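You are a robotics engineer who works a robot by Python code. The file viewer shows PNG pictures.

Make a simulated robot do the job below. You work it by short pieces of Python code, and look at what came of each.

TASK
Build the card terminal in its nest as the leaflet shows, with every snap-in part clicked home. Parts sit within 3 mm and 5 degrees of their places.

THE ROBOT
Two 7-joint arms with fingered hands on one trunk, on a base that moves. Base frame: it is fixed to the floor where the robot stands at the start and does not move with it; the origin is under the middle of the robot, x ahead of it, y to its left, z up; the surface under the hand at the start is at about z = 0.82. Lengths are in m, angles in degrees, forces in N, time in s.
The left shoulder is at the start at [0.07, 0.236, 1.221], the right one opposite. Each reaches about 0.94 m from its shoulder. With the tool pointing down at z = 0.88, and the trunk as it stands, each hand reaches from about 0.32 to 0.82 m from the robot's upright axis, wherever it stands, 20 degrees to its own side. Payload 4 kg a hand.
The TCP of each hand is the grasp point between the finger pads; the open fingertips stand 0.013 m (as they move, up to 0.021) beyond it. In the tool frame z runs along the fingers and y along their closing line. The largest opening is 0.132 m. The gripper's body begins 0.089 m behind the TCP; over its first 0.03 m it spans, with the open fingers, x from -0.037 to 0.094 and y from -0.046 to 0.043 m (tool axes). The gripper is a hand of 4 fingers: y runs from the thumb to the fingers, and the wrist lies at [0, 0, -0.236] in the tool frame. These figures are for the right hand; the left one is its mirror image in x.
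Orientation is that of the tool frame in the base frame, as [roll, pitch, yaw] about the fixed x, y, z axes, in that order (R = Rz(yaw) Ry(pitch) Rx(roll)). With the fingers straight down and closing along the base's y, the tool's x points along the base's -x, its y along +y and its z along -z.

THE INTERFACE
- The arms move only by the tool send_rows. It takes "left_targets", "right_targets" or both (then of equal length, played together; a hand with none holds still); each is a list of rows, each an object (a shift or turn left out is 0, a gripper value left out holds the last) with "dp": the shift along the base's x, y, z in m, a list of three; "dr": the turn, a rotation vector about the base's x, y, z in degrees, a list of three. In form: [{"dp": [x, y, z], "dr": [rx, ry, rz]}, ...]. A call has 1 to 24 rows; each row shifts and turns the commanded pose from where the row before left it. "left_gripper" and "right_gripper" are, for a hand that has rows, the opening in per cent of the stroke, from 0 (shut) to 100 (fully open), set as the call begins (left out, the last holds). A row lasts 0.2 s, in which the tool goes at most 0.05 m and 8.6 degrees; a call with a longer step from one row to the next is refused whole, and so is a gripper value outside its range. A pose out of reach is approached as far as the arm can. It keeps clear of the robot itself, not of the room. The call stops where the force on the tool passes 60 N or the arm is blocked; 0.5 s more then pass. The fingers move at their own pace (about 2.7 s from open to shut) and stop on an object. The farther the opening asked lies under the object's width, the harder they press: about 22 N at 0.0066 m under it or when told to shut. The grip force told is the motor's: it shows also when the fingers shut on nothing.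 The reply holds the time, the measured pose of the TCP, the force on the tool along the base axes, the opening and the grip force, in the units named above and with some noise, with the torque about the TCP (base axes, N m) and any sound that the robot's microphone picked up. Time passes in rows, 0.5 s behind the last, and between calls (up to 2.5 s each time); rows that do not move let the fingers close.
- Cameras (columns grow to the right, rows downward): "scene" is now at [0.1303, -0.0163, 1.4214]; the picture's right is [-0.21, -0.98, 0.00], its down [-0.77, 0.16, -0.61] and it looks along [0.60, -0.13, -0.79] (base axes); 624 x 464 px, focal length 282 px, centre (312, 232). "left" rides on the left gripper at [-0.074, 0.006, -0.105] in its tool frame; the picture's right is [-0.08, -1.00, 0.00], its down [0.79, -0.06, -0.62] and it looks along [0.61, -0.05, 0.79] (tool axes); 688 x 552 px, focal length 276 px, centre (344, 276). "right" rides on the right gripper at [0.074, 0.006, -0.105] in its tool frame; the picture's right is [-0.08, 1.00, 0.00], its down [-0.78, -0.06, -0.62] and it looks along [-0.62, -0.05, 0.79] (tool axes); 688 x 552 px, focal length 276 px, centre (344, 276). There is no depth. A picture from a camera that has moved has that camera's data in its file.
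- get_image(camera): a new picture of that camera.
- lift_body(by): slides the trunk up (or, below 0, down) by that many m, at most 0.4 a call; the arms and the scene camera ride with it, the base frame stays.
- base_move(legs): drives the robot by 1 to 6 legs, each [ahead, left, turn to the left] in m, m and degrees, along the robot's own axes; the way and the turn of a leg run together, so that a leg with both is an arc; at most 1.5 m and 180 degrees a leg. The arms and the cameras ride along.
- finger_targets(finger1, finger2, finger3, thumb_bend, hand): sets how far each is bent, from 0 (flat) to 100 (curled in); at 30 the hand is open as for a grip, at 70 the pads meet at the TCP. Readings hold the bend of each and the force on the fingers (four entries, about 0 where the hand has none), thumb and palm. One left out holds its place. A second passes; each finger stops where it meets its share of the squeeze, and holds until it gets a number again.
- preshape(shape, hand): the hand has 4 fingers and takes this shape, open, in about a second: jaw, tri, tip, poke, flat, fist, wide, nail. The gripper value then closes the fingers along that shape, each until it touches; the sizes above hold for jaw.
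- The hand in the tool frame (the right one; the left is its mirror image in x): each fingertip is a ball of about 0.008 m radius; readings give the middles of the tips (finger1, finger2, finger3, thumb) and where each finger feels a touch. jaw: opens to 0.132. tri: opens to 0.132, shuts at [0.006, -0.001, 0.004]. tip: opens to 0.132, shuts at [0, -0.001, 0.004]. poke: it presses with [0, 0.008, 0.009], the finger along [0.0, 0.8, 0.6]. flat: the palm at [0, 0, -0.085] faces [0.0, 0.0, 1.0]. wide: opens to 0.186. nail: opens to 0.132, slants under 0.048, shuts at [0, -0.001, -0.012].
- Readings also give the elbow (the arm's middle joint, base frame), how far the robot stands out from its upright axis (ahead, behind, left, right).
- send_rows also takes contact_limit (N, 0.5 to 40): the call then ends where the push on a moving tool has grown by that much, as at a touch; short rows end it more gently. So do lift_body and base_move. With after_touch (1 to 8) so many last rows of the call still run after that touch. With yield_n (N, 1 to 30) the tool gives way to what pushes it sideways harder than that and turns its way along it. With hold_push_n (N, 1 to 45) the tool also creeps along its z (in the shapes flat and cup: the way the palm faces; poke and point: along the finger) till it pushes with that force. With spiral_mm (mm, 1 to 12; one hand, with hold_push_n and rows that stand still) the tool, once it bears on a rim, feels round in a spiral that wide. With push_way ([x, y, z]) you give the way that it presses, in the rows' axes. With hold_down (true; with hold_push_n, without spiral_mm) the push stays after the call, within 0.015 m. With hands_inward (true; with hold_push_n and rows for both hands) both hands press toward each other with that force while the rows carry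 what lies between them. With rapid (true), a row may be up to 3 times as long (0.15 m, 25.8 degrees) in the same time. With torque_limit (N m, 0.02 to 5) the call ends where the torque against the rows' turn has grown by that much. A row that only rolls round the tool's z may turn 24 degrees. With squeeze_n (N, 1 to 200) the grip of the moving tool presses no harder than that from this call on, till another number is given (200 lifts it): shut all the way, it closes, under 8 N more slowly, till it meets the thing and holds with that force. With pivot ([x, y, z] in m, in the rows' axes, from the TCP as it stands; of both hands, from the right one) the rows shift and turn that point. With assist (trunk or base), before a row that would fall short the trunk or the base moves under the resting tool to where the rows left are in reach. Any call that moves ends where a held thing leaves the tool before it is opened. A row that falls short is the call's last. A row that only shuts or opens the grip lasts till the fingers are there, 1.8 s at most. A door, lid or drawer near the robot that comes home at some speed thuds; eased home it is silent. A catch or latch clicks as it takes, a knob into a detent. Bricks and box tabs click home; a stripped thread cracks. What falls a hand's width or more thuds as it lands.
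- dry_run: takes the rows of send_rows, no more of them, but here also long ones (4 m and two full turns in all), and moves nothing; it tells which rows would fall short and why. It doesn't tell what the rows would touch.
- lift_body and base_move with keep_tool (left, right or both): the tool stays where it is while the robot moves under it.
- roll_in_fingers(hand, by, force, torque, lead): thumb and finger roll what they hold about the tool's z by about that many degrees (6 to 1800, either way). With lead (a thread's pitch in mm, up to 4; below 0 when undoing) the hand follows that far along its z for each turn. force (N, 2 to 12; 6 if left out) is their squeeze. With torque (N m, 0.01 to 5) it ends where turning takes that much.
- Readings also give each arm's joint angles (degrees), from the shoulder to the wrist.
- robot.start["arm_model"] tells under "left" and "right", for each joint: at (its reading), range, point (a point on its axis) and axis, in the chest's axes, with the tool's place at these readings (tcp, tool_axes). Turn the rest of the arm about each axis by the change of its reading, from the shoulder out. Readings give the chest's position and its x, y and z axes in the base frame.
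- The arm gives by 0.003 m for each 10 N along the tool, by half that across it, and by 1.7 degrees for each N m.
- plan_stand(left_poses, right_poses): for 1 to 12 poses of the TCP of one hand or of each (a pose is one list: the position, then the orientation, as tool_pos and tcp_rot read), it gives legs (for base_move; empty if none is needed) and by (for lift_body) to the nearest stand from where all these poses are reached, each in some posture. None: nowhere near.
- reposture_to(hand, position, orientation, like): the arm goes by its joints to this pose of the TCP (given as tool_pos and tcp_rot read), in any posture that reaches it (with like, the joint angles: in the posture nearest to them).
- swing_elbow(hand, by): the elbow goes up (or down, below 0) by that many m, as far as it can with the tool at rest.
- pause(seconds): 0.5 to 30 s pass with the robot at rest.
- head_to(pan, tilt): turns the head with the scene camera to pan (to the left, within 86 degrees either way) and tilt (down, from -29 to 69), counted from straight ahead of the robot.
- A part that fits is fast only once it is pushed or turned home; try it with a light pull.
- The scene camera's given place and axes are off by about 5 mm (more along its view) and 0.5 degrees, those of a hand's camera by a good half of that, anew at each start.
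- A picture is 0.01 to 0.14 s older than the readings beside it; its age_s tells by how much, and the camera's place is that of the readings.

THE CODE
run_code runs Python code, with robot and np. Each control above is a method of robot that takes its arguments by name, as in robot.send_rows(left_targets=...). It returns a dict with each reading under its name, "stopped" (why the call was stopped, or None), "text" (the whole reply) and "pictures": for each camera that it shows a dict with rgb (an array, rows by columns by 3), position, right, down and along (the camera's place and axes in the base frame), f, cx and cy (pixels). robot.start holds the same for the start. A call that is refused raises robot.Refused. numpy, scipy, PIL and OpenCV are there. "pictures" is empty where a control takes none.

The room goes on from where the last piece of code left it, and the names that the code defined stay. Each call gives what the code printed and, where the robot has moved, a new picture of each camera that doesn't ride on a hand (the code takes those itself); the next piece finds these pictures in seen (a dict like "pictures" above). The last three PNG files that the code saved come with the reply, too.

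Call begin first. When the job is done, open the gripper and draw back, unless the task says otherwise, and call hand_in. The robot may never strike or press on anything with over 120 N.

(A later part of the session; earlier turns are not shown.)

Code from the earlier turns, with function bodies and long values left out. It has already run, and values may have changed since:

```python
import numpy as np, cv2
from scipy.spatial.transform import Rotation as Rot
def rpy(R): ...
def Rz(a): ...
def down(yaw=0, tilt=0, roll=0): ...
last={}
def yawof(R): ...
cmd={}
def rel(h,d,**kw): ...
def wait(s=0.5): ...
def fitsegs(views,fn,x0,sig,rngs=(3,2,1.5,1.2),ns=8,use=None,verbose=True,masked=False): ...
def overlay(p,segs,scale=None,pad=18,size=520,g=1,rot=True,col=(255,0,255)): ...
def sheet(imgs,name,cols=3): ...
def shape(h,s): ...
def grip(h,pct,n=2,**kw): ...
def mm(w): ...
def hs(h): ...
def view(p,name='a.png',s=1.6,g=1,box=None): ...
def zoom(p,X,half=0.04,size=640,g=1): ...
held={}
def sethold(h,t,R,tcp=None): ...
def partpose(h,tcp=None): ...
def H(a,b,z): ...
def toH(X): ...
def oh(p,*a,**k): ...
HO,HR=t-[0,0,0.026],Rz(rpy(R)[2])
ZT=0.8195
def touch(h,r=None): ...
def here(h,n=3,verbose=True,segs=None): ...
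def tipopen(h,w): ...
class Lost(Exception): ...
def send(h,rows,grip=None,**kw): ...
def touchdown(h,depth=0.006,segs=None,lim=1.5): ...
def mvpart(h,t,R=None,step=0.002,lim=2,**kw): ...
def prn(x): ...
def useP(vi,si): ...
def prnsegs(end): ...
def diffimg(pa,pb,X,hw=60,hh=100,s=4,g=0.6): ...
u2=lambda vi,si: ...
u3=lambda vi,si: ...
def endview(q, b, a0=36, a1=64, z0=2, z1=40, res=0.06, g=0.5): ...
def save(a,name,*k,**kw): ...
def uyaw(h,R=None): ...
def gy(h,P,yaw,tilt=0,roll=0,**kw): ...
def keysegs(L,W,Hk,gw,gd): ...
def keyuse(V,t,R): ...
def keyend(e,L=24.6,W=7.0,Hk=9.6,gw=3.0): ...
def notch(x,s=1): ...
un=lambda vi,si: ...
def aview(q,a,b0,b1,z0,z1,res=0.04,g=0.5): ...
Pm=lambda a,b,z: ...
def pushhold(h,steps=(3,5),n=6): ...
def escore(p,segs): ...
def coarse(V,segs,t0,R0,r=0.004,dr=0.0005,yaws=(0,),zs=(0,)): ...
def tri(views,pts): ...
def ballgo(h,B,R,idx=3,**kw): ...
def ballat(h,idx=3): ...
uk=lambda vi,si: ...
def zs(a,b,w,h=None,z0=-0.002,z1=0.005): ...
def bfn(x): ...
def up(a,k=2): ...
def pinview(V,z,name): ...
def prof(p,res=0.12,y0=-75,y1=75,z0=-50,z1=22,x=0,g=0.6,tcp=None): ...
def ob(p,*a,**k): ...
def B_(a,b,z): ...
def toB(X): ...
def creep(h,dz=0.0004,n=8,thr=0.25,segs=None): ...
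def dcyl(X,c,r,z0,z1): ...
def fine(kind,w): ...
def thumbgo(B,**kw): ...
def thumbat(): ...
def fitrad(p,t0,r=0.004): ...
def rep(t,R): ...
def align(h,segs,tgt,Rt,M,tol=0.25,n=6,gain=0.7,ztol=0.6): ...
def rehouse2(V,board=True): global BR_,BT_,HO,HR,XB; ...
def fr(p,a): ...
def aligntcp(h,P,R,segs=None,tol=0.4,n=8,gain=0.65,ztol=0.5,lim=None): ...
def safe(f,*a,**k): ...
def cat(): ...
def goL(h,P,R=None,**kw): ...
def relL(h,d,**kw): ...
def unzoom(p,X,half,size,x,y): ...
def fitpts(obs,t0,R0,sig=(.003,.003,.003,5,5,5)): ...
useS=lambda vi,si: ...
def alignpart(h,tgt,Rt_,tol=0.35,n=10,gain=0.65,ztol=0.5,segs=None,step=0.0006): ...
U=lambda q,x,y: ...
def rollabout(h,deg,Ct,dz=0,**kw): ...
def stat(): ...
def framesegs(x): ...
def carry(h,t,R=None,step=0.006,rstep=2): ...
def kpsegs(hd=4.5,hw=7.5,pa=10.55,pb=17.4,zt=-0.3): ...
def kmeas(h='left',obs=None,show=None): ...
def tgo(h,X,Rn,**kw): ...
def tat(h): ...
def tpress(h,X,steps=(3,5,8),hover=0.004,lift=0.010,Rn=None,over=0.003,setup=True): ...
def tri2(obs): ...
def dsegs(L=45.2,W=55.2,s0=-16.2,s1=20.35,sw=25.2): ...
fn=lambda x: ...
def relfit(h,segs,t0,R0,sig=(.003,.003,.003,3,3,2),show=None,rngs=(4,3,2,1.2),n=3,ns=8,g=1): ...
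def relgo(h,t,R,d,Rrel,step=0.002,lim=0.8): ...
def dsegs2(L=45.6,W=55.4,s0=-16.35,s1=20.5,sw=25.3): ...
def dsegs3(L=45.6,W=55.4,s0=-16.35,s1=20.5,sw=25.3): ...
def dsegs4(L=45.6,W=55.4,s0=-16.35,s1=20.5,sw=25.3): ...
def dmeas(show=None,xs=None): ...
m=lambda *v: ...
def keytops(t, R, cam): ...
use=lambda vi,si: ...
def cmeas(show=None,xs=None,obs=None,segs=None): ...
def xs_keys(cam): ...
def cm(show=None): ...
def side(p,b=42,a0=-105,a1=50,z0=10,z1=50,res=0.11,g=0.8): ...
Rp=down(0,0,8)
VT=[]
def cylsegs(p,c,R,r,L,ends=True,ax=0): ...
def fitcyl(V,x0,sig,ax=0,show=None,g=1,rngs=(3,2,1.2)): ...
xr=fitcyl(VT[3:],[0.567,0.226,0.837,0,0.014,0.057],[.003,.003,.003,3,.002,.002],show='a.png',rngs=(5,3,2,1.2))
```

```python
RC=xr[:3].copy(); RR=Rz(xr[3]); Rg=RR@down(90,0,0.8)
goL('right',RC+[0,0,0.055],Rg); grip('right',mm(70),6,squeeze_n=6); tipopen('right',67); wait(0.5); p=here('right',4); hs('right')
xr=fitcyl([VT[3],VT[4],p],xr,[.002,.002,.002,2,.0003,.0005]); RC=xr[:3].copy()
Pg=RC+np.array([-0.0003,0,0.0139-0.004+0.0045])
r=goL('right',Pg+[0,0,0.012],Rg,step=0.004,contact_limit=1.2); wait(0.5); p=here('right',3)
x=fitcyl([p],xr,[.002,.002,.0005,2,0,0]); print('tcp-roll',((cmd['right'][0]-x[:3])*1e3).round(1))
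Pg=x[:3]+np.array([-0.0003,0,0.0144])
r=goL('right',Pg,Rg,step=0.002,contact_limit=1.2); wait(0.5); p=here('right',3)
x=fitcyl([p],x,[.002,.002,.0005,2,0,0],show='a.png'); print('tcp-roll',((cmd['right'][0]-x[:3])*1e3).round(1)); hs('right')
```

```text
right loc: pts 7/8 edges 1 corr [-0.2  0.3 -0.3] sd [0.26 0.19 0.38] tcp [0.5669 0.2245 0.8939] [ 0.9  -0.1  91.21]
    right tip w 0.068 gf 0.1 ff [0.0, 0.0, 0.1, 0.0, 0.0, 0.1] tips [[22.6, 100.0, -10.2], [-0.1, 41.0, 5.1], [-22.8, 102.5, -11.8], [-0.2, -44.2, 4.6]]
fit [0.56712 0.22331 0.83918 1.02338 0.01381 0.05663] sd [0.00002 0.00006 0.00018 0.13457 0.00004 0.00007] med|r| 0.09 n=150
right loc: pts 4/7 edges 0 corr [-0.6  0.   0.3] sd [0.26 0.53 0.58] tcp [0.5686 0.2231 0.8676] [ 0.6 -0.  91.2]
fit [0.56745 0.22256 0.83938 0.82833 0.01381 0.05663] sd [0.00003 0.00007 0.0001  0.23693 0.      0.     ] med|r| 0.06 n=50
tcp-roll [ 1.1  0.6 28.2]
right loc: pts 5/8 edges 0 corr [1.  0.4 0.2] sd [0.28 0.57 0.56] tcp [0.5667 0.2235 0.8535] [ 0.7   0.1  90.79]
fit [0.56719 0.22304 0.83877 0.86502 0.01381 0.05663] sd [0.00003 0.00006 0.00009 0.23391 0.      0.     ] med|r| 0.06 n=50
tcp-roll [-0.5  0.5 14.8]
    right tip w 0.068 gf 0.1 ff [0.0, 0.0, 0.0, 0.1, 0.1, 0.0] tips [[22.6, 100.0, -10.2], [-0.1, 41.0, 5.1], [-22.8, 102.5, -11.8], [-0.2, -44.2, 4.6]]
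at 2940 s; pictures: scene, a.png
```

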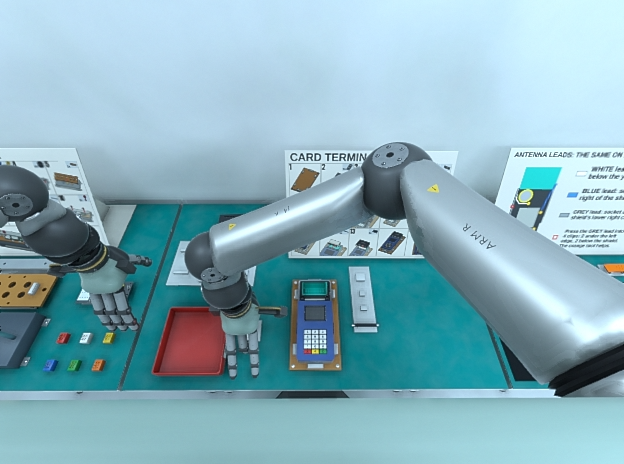

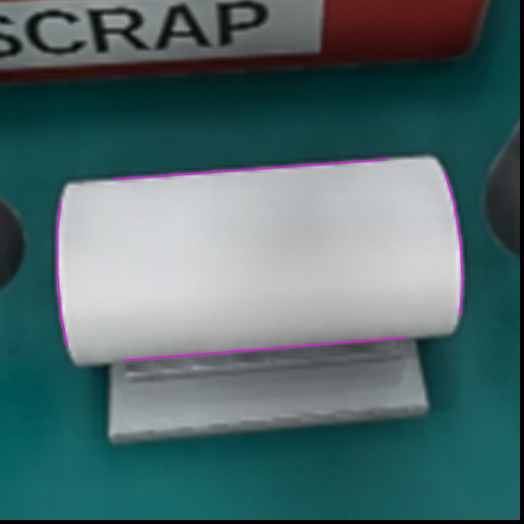

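```python
relL('right',[0,0,-0.0008])
safe(lambda:grip('right',mm(42),8,squeeze_n=6)); wait(0.5); hs('right'); touch('right')
def rmeas(x,show=None,xs=None):
    t0,R0=partpose('right'); 
    p=here('right',3,False,xs); t0,R0=partpose('right')
    xx=fitcyl([p],np.r_[t0,rpy(R0)[2],x[4],x[5]],[.0015,.0015,.0015,2,0,0],show=show,rngs=(2,1.5,1.2))
    sethold('right',xx[:3],Rz(xx[3])); print('   roll H',toH(xx[:3]).round(2),'yaw',round(xx[3]-rpy(HR)[2],2),'held',(held['right'][0]*1e3).round(2)); return p,xx
p=here('right',3,False); sethold('right',x[:3],Rz(x[3])); p,xx=rmeas(xr)
try:
    rel('right',[0,0,0.004],step=0.001,quiet=True); wait(0.5); hs('right'); touch('right'); p,xx=rmeas(xr,'a.png')
except Lost as e: print(e)
```

```text
right tip w 0.0518 gf 5.7 ff [0.0, 5.7, 0.0, 0.0, 5.7, 0.0] tips [[22.8, 87.5, 0.3], [-0.2, 34.2, 5.5], [-23.6, 77.6, 4.1], [-0.1, -36.9, 3.3]]
    ['right_mean force: [0.19, -0.04, 0.48]', 'right_touch: [-, [-0.0005, 0.0273, 0.0052], -, [-0.0004, -0.0304, 0.0036]]']
fit [0.56738 0.22253 0.83927 0.99626 0.01381 0.05663] sd [0.00008 0.00014 0.00025 0.25074 0.      0.     ] med|r| 0.06 n=20
   roll H [-22.96 152.59   9.97] yaw 1.27 held [ 0.31 -0.44 13.55]
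    right tip w 0.0518 gf 5.8 ff [0.0, 5.8, 0.0, 0.0, 5.8, 0.0] tips [[22.8, 87.5, 0.3], [-0.2, 34.2, 5.5], [-23.6, 77.6, 4.1], [-0.1, -36.9, 3.3]]
    ['right_mean force: [-0.21, 0.0, 0.15]', 'right_touch: [-, [-0.0003, 0.0268, 0.0059], -, [0.0, -0.0298, 0.0041]]']
fit [0.56728 0.22272 0.84273 1.06861 0.01381 0.05663] sd [0.00007 0.00013 0.00022 0.25171 0.      0.     ] med|r| 0.08 n=21
   roll H [-23.07 152.78  13.43] yaw 1.34 held [ 0.46 -0.43 13.44]
at 2947 s; pictures: scene, a.png
```

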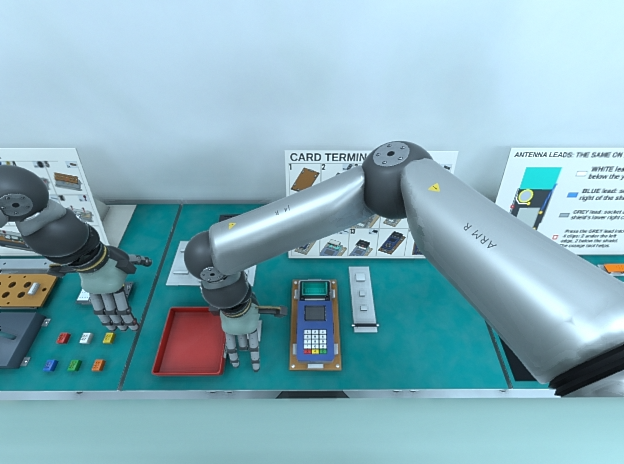

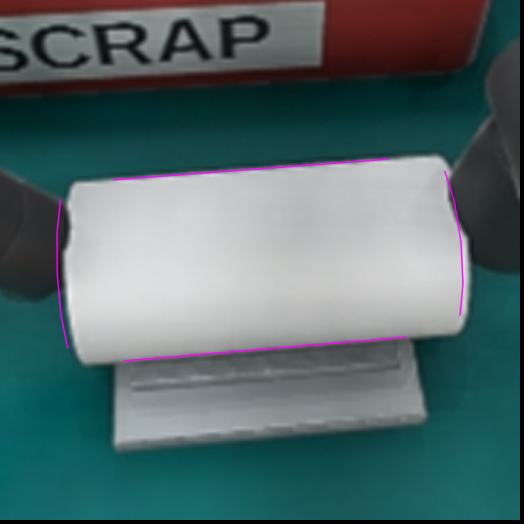

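```python
held['right']=(np.array([0.00046,-0.0015,0.01344]),held['right'][1])
RRt=HR@Rz(-90)
try:
    carry('right',[0.567,0.22,0.885],None,step=0.005)
    carry('right',[0.64,0.14,0.885],RRt,step=0.008,rstep=5)
    carry('right',H(76.1,0,50),RRt,step=0.006); wait(0.5); touch('right'); print(yawof(cmd['right'][1]))
    p,xx=rmeas(xr,'a.png'); view(p,'b.png',1.6)
except Lost as e: print(e)
```

```text
['right_mean force: [0.02, 0.05, -0.03]', 'right_touch: [-, [0.0003, 0.0271, 0.0051], -, [-0.0003, -0.0298, 0.0036]]']
[ 0.7001  0.1017 -0.5381]
fit [  0.666     0.06939   0.87945 -90.08061   0.01381   0.05663] sd [0.00009 0.00005 0.00015 0.34434 0.      0.     ] med|r| 0.13 n=24
   roll H [76.38 -0.09 50.15] yaw -89.81 held [ 0.46 -1.43 13.56]
at 2957 s; pictures: scene, a.png, b.png
```

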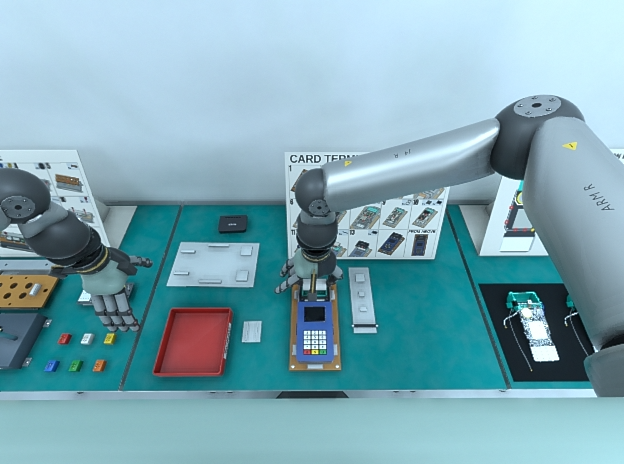

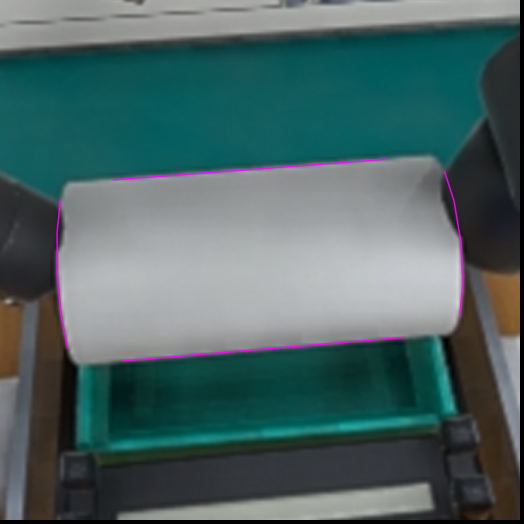

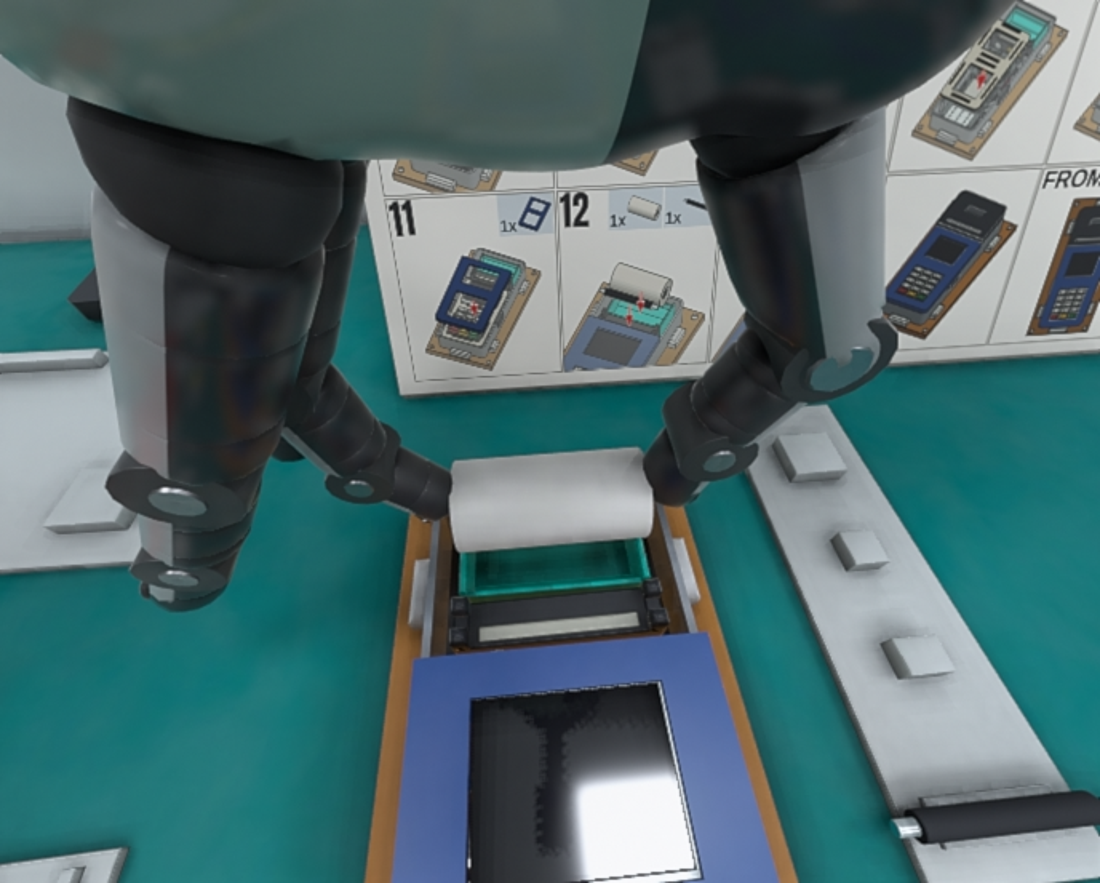

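```python
try:
    r=mvpart('right',H(76.1,0,39.5),RRt,step=0.002,lim=1.2); wait(0.5); p,xx=rmeas(xr)
    e=toH(xx[:3])-[76.1,0,39.5]
    if np.abs(e[:2]).max()>0.4:
        mvpart('right',xx[:3]-HR@(e*0.7)/1000,RRt,step=0.0006,lim=None); wait(0.5); p,xx=rmeas(xr)
    i1=zoom(p,H(72,0,28),0.05,700)
    r=mvpart('right',H(76.1,0,17),RRt,step=0.0008,lim=1.0); wait(0.5); p,xx=rmeas(xr); touch('right'); hs('right')
    save(np.hstack([i1,zoom(p,H(72,0,28),0.05,700)]),'a.png',1)
except Lost as e: print(e)
```

```text
fit [  0.6661    0.06912   0.86947 -90.11183   0.01381   0.05663] sd [0.00009 0.00005 0.00015 0.32234 0.      0.     ] med|r| 0.14 n=24
   roll H [76.48 -0.35 40.17] yaw -89.84 held [ 0.57 -1.37 13.4 ]
   >> stopped in row 17 (right hand): the force on the tool changed by as much as was asked; the commanded pose now lies on the row's line, as far along as the tool got
    ['right_touch: [-, [0.0003, 0.0277, 0.0044], -, [0.0002, -0.0301, 0.0035]]']
fit [  0.66596   0.06945   0.85729 -90.56159   0.01381   0.05663] sd [0.00009 0.00005 0.00015 0.28079 0.      0.     ] med|r| 0.14 n=24
   roll H [76.34 -0.03 27.99] yaw -90.29 held [ 0.49 -1.4  13.65]
    ['right_mean force: [0.02, 0.42, -0.06]', 'right_touch: [-, [-0.0005, 0.0267, 0.0047], -, [0.0011, -0.0297, 0.0038]]']
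    right tip w 0.0515 gf 6.2 ff [0.1, 6.0, 0.1, 0.1, 5.9, 0.0] tips [[22.8, 87.5, 0.3], [-0.2, 34.2, 5.5], [-23.6, 77.6, 4.1], [-0.1, -36.9, 3.3]]
at 2965 s; pictures: scene, a.png
```

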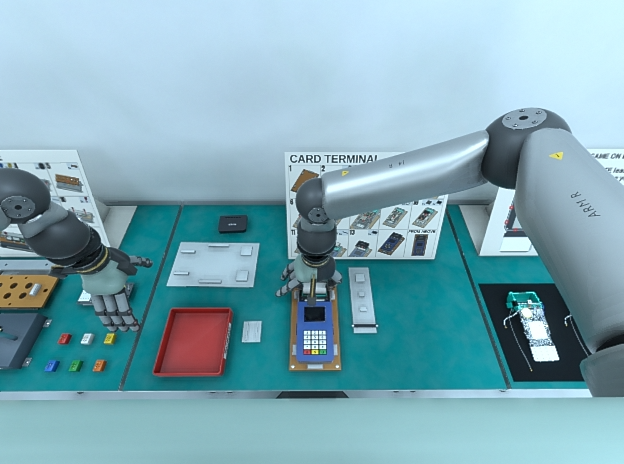

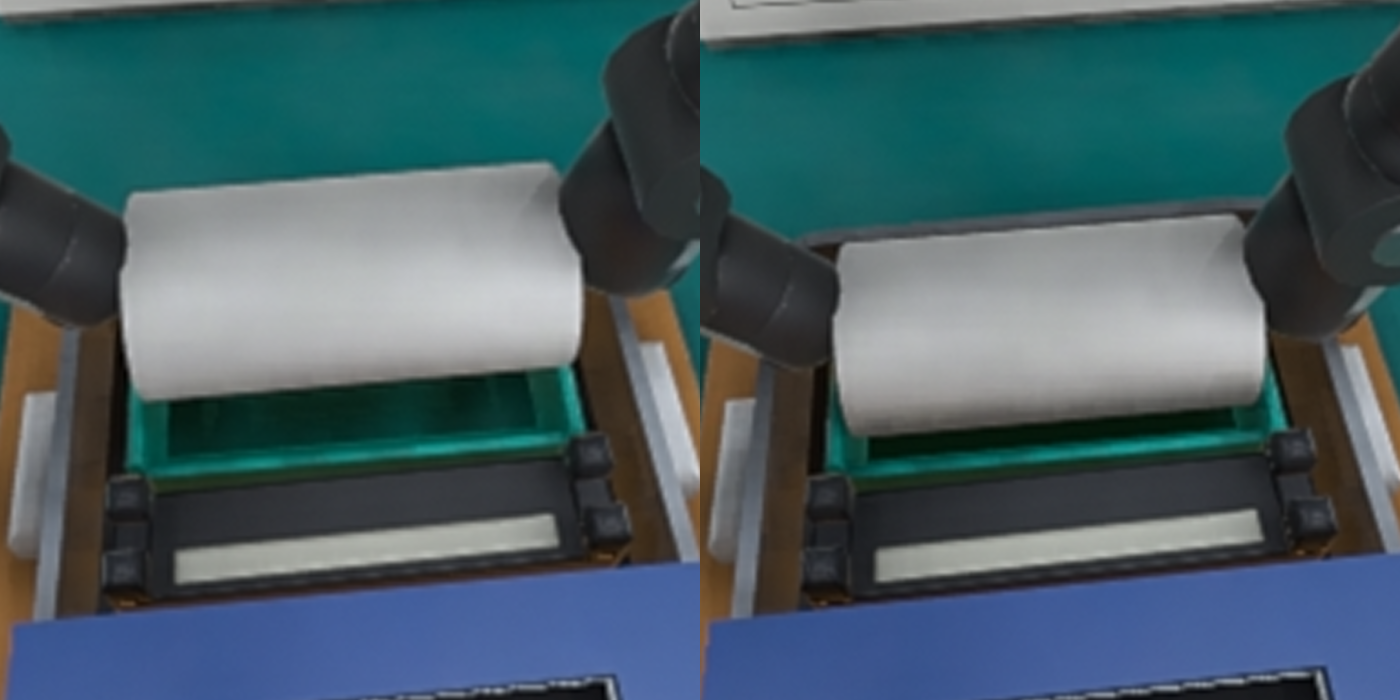

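```python
relL('right',[0,0,0.0005]); safe(lambda:grip('right',mm(60),5)); hs('right')
relL('right',[0,0,0.02],step=0.005); shape('right','jaw'); grip('right',100,5); wait(0.5)
V=[here('right',3)]
goL('right',[0.655,0.075,0.895],down(90)); wait(0.5); V.append(here('right',3))
xx=fitcyl(V,np.r_[H(76.1,0,19),-90.2,xr[4],xr[5]],[.002,.002,.003,2,0,0],rngs=(3,2,1.2),show='b.png'); print(toH(xx[:3]))
save(np.hstack([zoom(p,H(68,0,24),0.055,750,g=0.8) for p in V]),'a.png',1)
```

```text
right tip w 0.0601 gf 0.0 ff [0.0, 0.0, 0.0, 0.1, 0.0, 0.0] tips [[22.8, 102.2, -11.8], [0.3, 38.2, 5.5], [-23.1, 101.5, -12.0], [-0.7, -40.0, 4.2]]
right loc: pts 312/386 edges 47 corr [0.3 0.  0.7] sd [0.08 0.05 0.11] tcp [0.6667 0.0701 0.8911] [ 0.74  0.31 -0.8 ]
right loc: pts 98/117 edges 65 corr [ 0.2 -0.5 -0.4] sd [0.08 0.05 0.08] tcp [0.655  0.0763 0.8953] [-0.17 -0.08 89.81]
fit [  0.66479   0.06906   0.84959 -90.8933    0.01381   0.05663] sd [0.00006 0.00004 0.0001  0.24211 0.      0.     ] med|r| 0.27 n=94
[75.1733 -0.4234 20.286 ]
at 2976 s; pictures: scene, b.png, a.png
```

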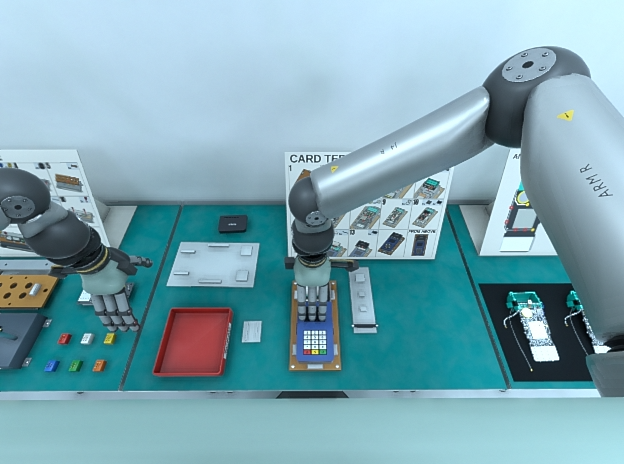

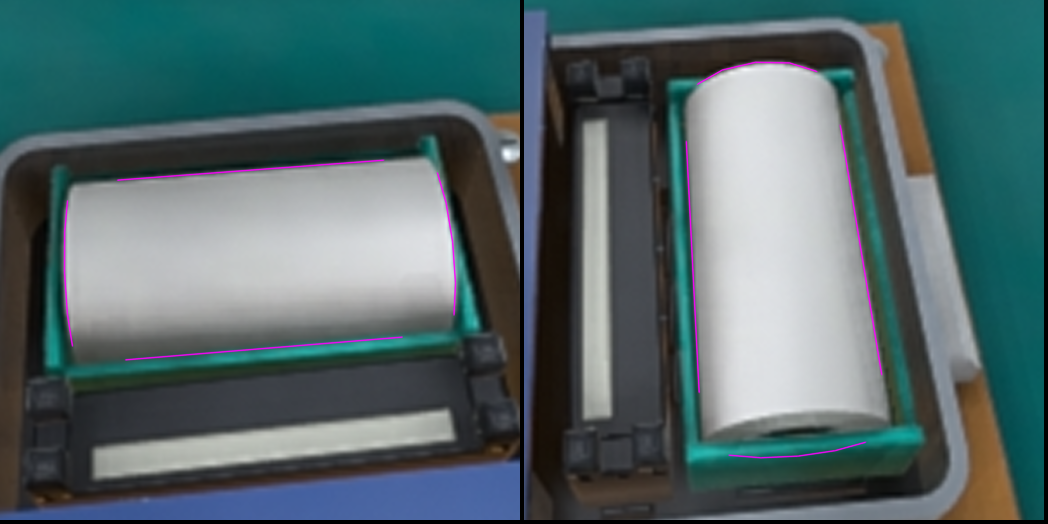

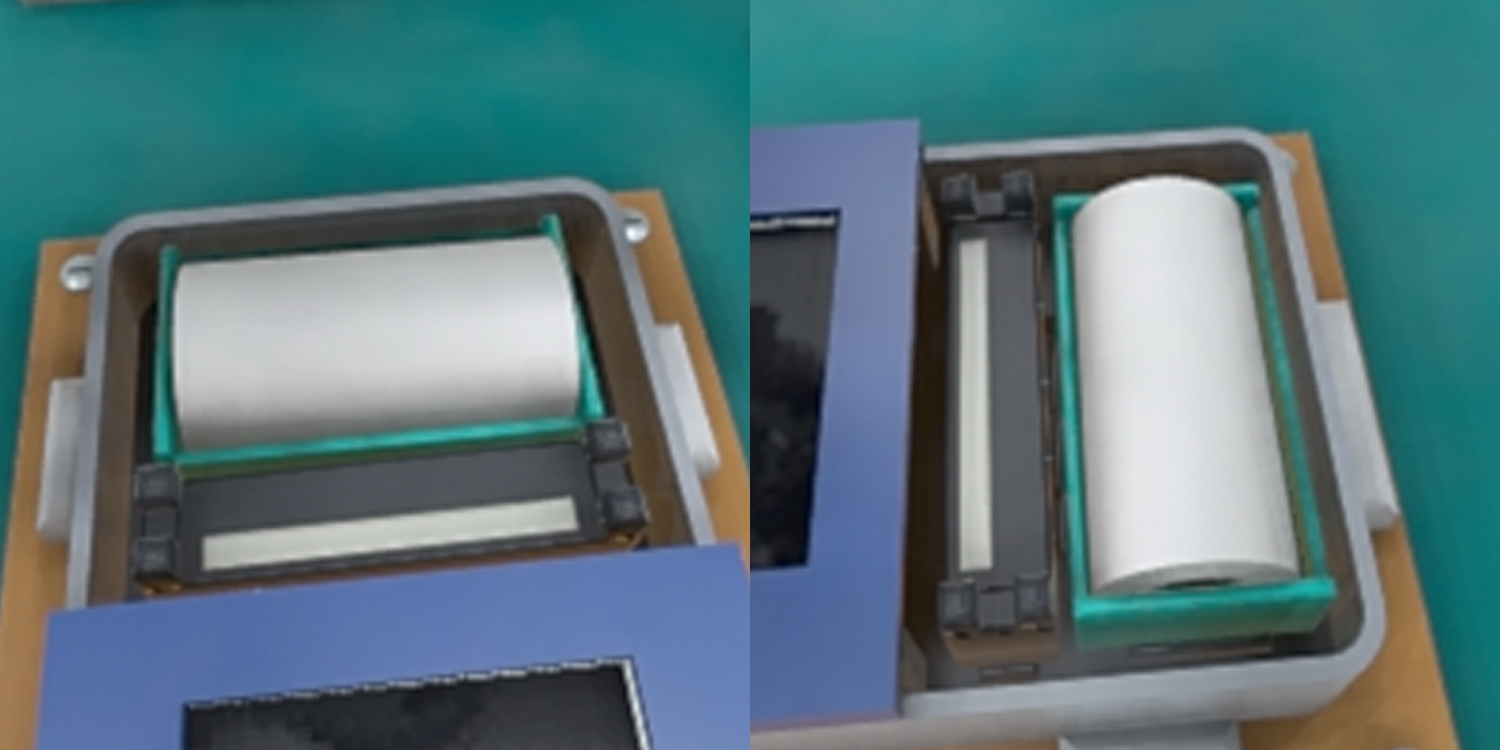

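```python
tpress('right',H(75.4,0,34),steps=(3,6),Rn=down(90,0,8),lift=0.025)
grip('right',100,5)
VR=[]
for P,y in [([0.579,-0.03,0.875],90),([0.579,-0.09,0.872],90),([0.579,-0.056,0.872],45),([0.579,-0.056,0.875],0)]:
    goL('right',np.array(P)+[0,0,0.012],down(y)); goL('right',P,down(y)); wait(0.5); VR.append(here('right',4))
save(np.hstack([zoom(p,[0.579,-0.056,0.829],0.042,750,g=0.75) for p in VR[:2]]),'a.png',1)
save(np.hstack([zoom(p,[0.579,-0.056,0.829],0.042,750,g=0.75) for p in VR[2:]]),'b.png',1)
```

```text
hover at [75.5 -0.5 37.8] want [75.4 -0.  34. ]
   >> stopped in row 9 (right hand): the force on the tool changed by as much as was asked; the commanded pose now lies on the row's line, as far along as the tool got
touch: nail [75.4 -1.2 33.2] [0.0, 0.0, 0.1, 0.0, 0.0, 0.1]
    []
F 3 tcp [34.  -0.1 52.7]
    ['right_mean force: [0.15, -0.29, 2.49]', 'right_touch: [-, -, -, [-0.0011, -0.0442, 0.0142]]']
F 6 tcp [34.2  0.1 52.7]
    ['right_mean force: [-0.22, -0.54, 4.9]', 'right_touch: [-, -, -, [-0.0008, -0.0445, 0.0142]]']
end: nail [75.5  0.3 32.7] [0.0, 0.1, 0.1, 0.0, 4.7, 0.0] clicked False
right loc: pts 123/135 edges 52 corr [-0.9  1.7  0.3] sd [0.17 0.15 0.16] tcp [ 0.5792 -0.0317  0.8729] [ 0.8  -0.21 89.75]
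right loc: pts 95/106 edges 64 corr [-0.1  0.1 -0.3] sd [0.19 0.15 0.14] tcp [ 0.5782 -0.0897  0.8718] [ 0.05  0.15 90.17]
right loc: pts 81/117 edges 65 corr [ 0.9 -0.2 -0.1] sd [0.12 0.12 0.1 ] tcp [ 0.5792 -0.0563  0.8719] [-0.29  0.01 44.98]
right loc: pts 136/166 edges 15 corr [ 0.2 -0.7 -0.4] sd [0.26 0.13 0.18] tcp [ 0.5796 -0.056   0.8751] [-0.11  0.13 -0.23]
at 3006 s; pictures: scene, a.png, b.png
```

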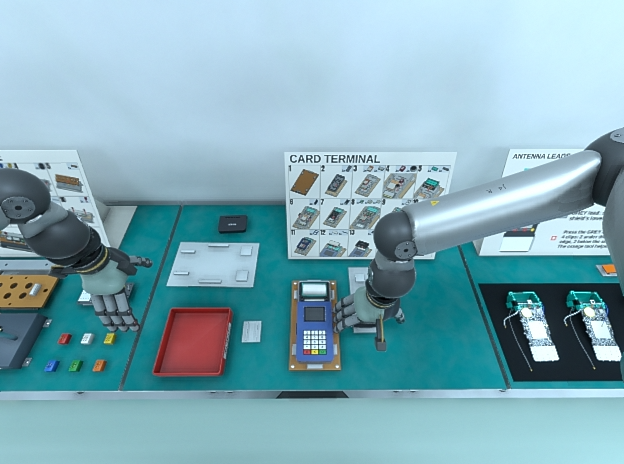

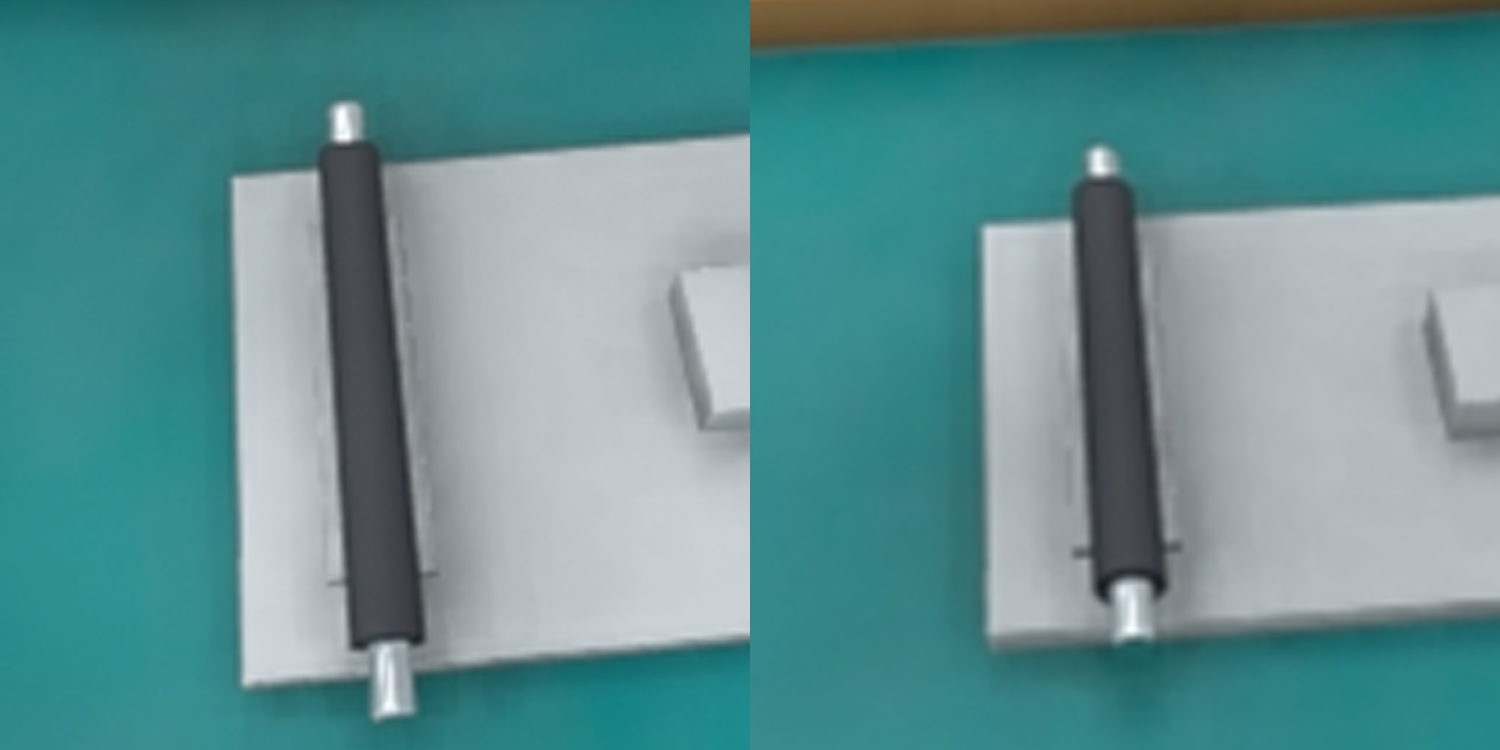

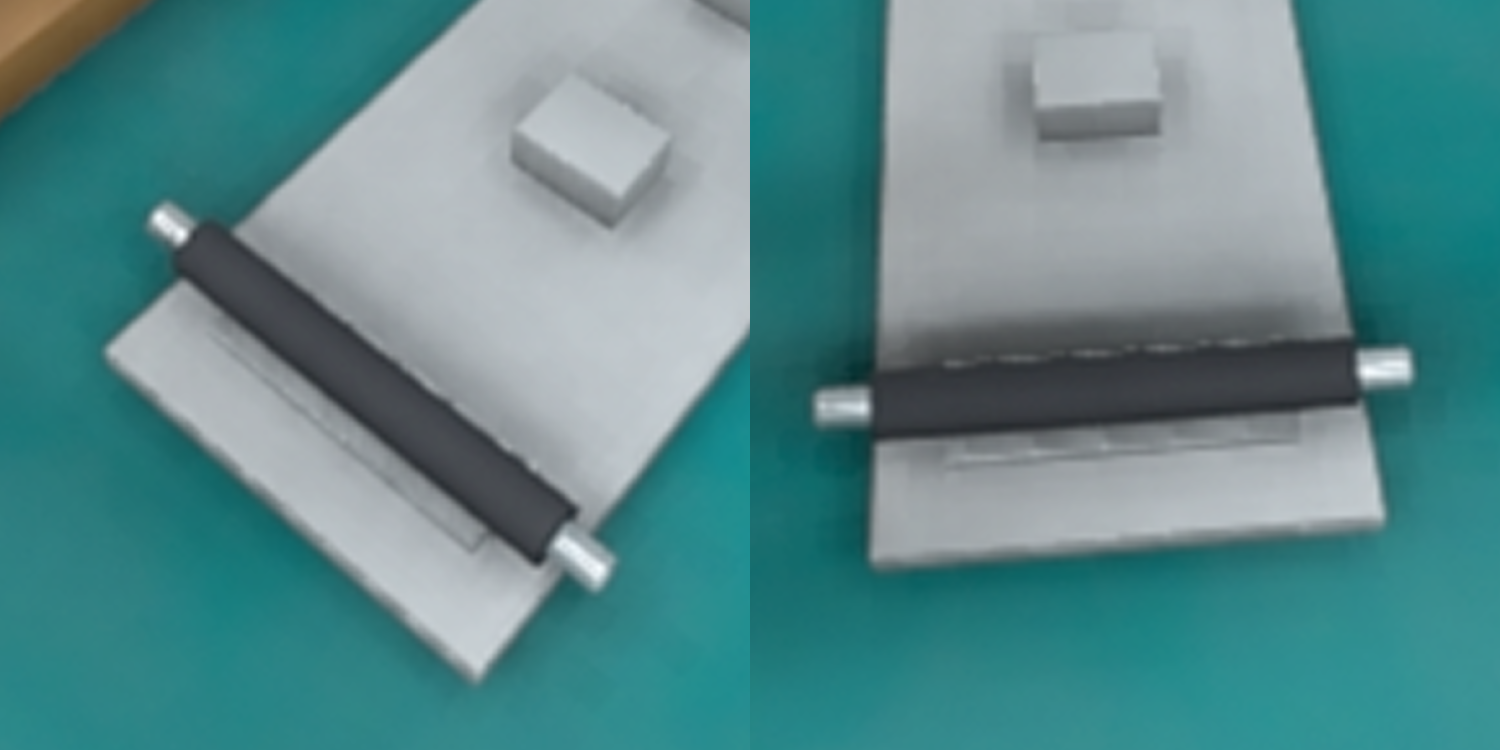

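```python
def rodsegs(p,c,R,r=0.00375,L=0.054,rs=0.00225,Ls=0.067):
    e=R[:,1]; d=p['position']-c; d=d-e*(d@e); D=np.linalg.norm(d); d/=D; w=np.cross(e,d); S=[]
    for sg in (1,-1):
        n=d*(r/D)+sg*w*np.sqrt(1-(r/D)**2)
        S.append((c+n*r-e*L*0.45,c+n*r-e*L*0.05)); S.append((c+n*r+e*L*0.05,c+n*r+e*L*0.45))
    for se in (1,-1):
        front=((p['position']-c)@e*se>Ls/2); q=c+se*e*Ls/2+(-d if front else d)*rs*0.9
        S.append((q-w*rs*0.55,q+w*rs*0.55))
    return S
def fitrod(V,x0,sig,show=None,rngs=(3,2,1.2),ends=True):
    fn=lambda x:[s for p in V for s in rodsegs(p,x[:3],Rz(x[3])@Rot.from_euler('x',x[4],degrees=True).as_matrix(),r=x[5],Ls=x[6])]
    x=fitsegs(V,fn,x0,sig,rngs=rngs,ns=6,use=lambda vi,si:si//6==vi and (ends or si%6<4))
    if show: sheet([overlay(p,fn(x)[6*i:6*i+6],size=500,g=0.8) for i,p in enumerate(V)][-3:],show)
    return x
xo=fitrod(VR,[0.579,-0.056,0.8294,0,0,0.00375,0.067],[.002,.002,.002,3,1,.001,.002],show='a.png',rngs=(4,3,2,1.2))
print(V[1]['position'],toH(V[1]['position']))
save(np.hstack([oh(V[1],36,62,-40,40,z,res=0.1,g=0.5) for z in (31,)]+[oh(VT[2],36,62,-10,40,31,res=0.1,g=0.5)]),'b.png',1)
```

```text
fit [ 0.57801 -0.05493  0.82758 -0.26502 -0.2689   0.00388  0.06606] sd [0.00003 0.00005 0.00009 0.09412 0.26556 0.00002 0.0001 ] med|r| 0.12 n=140
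[0.65   0.0058 0.9996] [ 60.6572 -63.7485 170.2884]
at 3006 s; pictures: a.png, b.png
```

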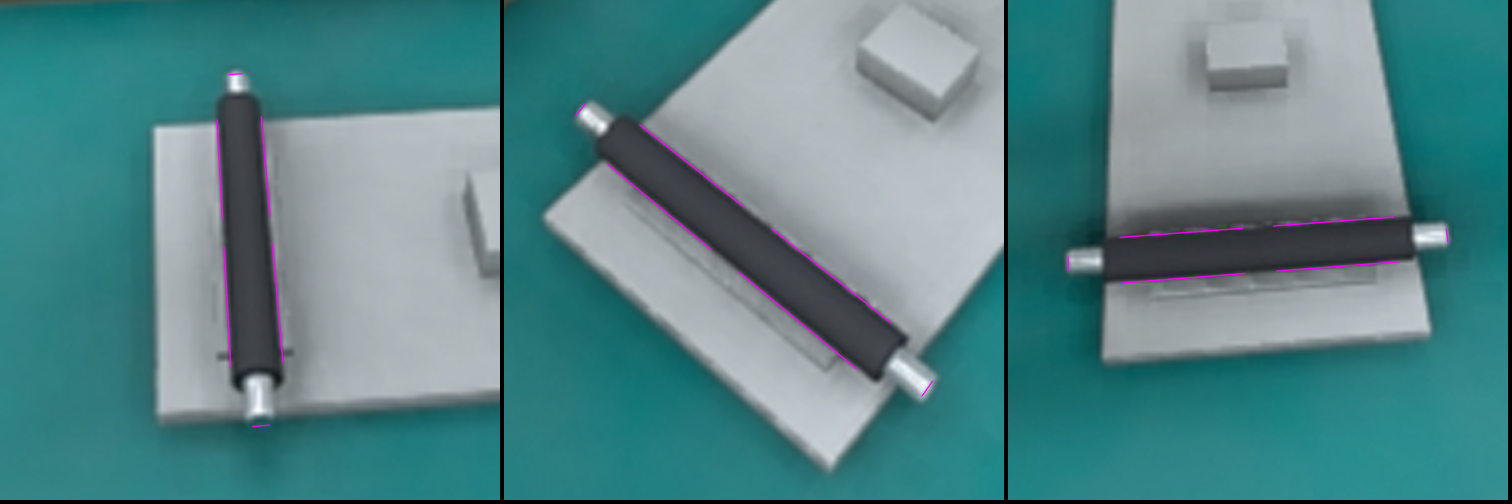

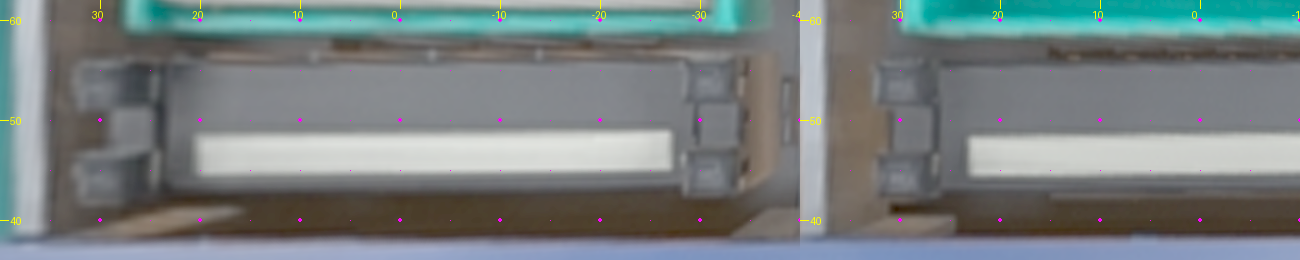

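```python
goL('right',[0.578,-0.15,0.87],down(0)); grip('right',mm(60),5,squeeze_n=5); tipopen('right',47); hs('right')
goL('right',[0.578,-0.15,ZT+0.020],down(0),step=0.006,contact_limit=1.5); wait(0.5); p=here('right',3)
p=touchdown('right',0.008,None,lim=0.8); hs('right'); print(yawof(cmd['right'][1]))
r=send('right',[{'dp':[0,0,0]}]*6,hold_push_n=1.5,push_way=[0,0,-1]); touch('right',r); hs('right'); p=here('right',3); print((cmd['right'][0][2]-ZT)*1e3)
```

```text
right tip w 0.0474 gf 0.0 ff [0.1, 0.1, 0.0, 0.0, 0.0, 0.0] tips [[22.8, 102.6, -11.9], [0.1, 31.7, 5.1], [-23.3, 103.1, -13.1], [0.2, -33.1, 4.0]]
right loc: pts 16/17 edges 0 corr [-0.1  0.3 -0. ] sd [0.51 0.23 0.28] tcp [ 0.5788 -0.1499  0.8392] [-0.1 -0.3  0.3]
   >> stopped in row 9 (right hand): the force on the tool changed by as much as was asked; the commanded pose now lies on the row's line, as far along as the tool got
stopped
    []
   tcp above bench 14.4
    right tip w 0.0474 gf 0.1 ff [0.0, 0.1, 0.0, 0.1, 0.0, 0.0] tips [[22.8, 102.6, -11.9], [0.1, 31.7, 5.1], [-23.3, 103.1, -13.1], [0.2, -33.1, 4.0]]
[-0.0965 -0.2985  0.2891]
    ['right_mean force: [0.06, -0.08, 1.24]', 'right_touch: [-, [0.0023, 0.0308, 0.0145], -, -]']
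    right tip w 0.0476 gf 0.1 ff [0.0, 2.8, 0.1, 0.1, 0.0, 0.1] tips [[22.8, 102.6, -11.9], [-0.3, 30.7, 4.7], [-23.3, 103.1, -13.1], [0.2, -33.1, 4.0]]
right loc: pts 5/5 edges 0 corr [-0.1 -0.6  0.2] sd [0.7  0.34 0.39] tcp [ 0.5792 -0.1499  0.8341] [ 0.   -0.3   0.29]
14.634792872069147
at 3023 s; pictures: scene
```

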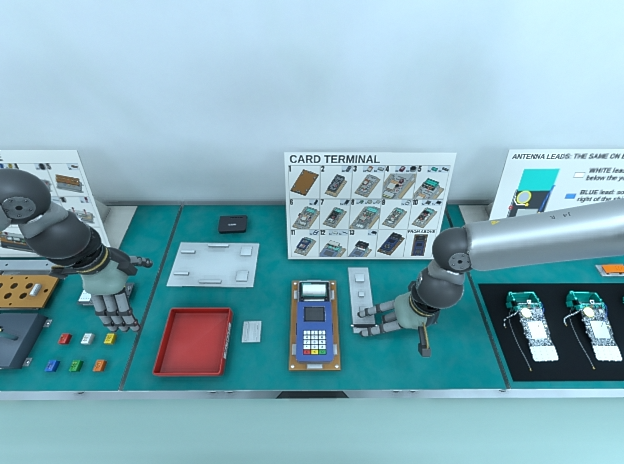

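```python
for i in range(4):
    rollabout('right',0.35,[0,0.0308,0.0145]); wait(0.6); print(yawof(cmd['right'][1]).round(2),last['right_finger forces']); touch('right')
    if last['right_finger forces'][4]>0.4: break
p=here('right',3); print((cmd['right'][0][2]-ZT)*1e3)
relL('right',[0,0,0.025],step=0.006)
```

```text
[ 0.35 -0.3   0.29] [0.1, 1.2, 0.1, 0.0, 2.3, 0.0]
    ['right_mean force: [-0.02, -0.18, 3.45]', 'right_touch: [-, [0.0024, 0.0315, 0.0148], -, [0.0026, -0.0367, 0.0141]]']
right loc: pts 7/8 edges 0 corr [-0.  -0.7  0.1] sd [0.69 0.31 0.37] tcp [ 0.5793 -0.1502  0.8337] [ 0.4  -0.3   0.29]
14.18802619359283
at 3026 s; pictures: scene
```

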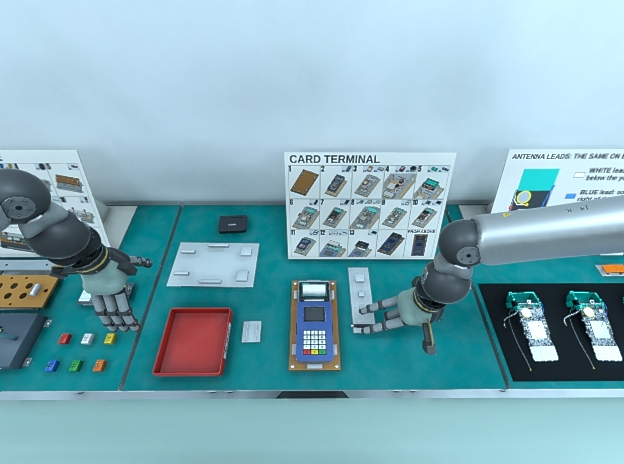

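```python
grip('right',mm(40),4); hs('right')
OC=xo[:3].copy(); OR=Rz(xo[3]); Rg=OR@down(0,0,0.1)
Pg=OC+OR@np.array([0,0.0031,0.00225+0.0146])
goL('right',Pg+[0,0,0.02],Rg); 
def rodrel(x,show=None):
    p=here('right',3,False)
    x=fitrod([p],x,[.0015,.0015,.0003,1.5,0,0,0],show=show,rngs=(2,1.5,1.2),ends=False)
    return p,x
aligntcp('right',Pg+[0,0,0.012],Rg,tol=0.4,n=4)
p=here('right',3); x=fitrod([p],xo,[.0015,.0015,.0003,1.5,0,0,0],rngs=(2,1.5,1.2)); print('tcp-rod',((cmd['right'][0]-x[:3])*1e3).round(2))
Pg=x[:3]+OR@np.array([0,0.0031,0.00225+0.0146])
aligntcp('right',Pg+[0,0,0.003],Rg,tol=0.4,n=4,lim=1.0)
p=here('right',3); x=fitrod([p],x,[.0015,0,.0003,1.5,0,0,0],rngs=(2,1.5,1.2),ends=False); print('tcp-rod',((cmd['right'][0]-x[:3])*1e3).round(2))
save(zoom(p,x[:3],0.045,900,g=0.8),'a.png',1)
```

```text
right tip w 0.0404 gf 0.0 ff [0.0, 0.1, 0.1, 0.1, 0.0, 0.1] tips [[23.4, 99.3, -9.4], [-0.1, 27.8, 4.5], [-23.1, 98.0, -9.1], [-0.1, -29.9, 3.9]]
aligned err [-0.34 -0.19  0.26] after 3 [ 0.39 -0.19 -0.38]
right loc: pts 66/81 edges 13 corr [ 0.3  0.1 -1. ] sd [0.35 0.13 0.19] tcp [ 0.5776 -0.0515  0.8566] [ 0.31 -0.2  -0.38]
fit [ 0.57802 -0.0547   0.82735 -0.45392 -0.2689   0.00388  0.06606] sd [0.00015 0.00009 0.00027 0.16009 0.      0.      0.     ] med|r| 0.13 n=31
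tcp-rod [-0.44  3.18 29.25]
aligned err [-0.08  2.15  2.32] after 3 [ 3.69  0.19 -0.26]
right loc: pts 24/27 edges 14 corr [ 0.4 -0.3 -1.1] sd [0.53 0.19 0.25] tcp [ 0.5779 -0.0497  0.8495] [ 3.69  0.2  -0.26]
fit [ 0.57784 -0.0547   0.82749 -0.56477 -0.2689   0.00388  0.06606] sd [0.00019 0.      0.00033 0.17505 0.      0.      0.     ] med|r| 0.16 n=20
tcp-rod [ 0.1   5.   22.04]
at 3045 s; pictures: scene, a.png
```

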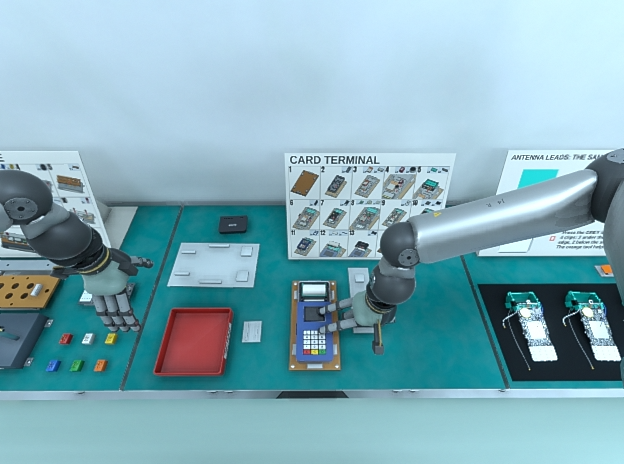

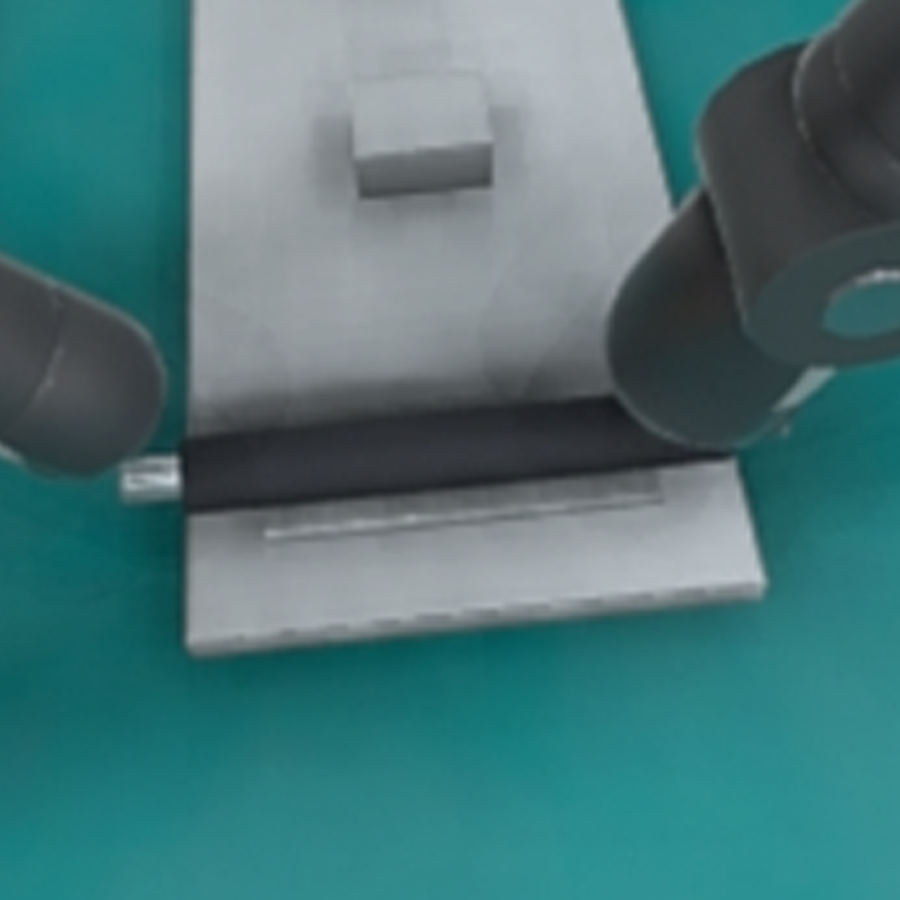

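```python
wait(0.5); hs('right'); touch('right')
relL('right',[0,0,0.015],step=0.004); wait(0.5); hs('right'); touch('right'); p=here('right',3)
```

```text
right tip w 0.0404 gf 0.0 ff [20.7, 0.0, 0.0, 0.1, 0.0, 0.1] tips [[22.4, 102.9, -12.9], [-0.1, 27.8, 4.5], [-23.5, 103.6, -12.5], [-0.1, -29.9, 3.9]]
    ['right_mean force: [-0.58, 0.6, 20.73]', 'right_touch: [[0.0235, 0.1029, -0.0075], -, -, -]']
    right tip w 0.0404 gf 0.1 ff [11.5, 0.1, 0.1, 0.0, 0.0, 0.0] tips [[23.5, 91.9, -3.5], [-0.1, 27.8, 4.5], [-23.5, 103.6, -12.5], [-0.1, -29.9, 3.9]]
    ['right_mean force: [-0.27, 1.18, 11.5]', 'right_touch: [[0.0242, 0.0998, -0.0017], -, -, -]']
right loc: pts 77/88 edges 10 corr [ 1.   0.7 -0.6] sd [0.33 0.14 0.19] tcp [ 0.5772 -0.0537  0.8603] [ 1.28  0.23 -0.5 ]
at 3048 s; pictures: scene
```

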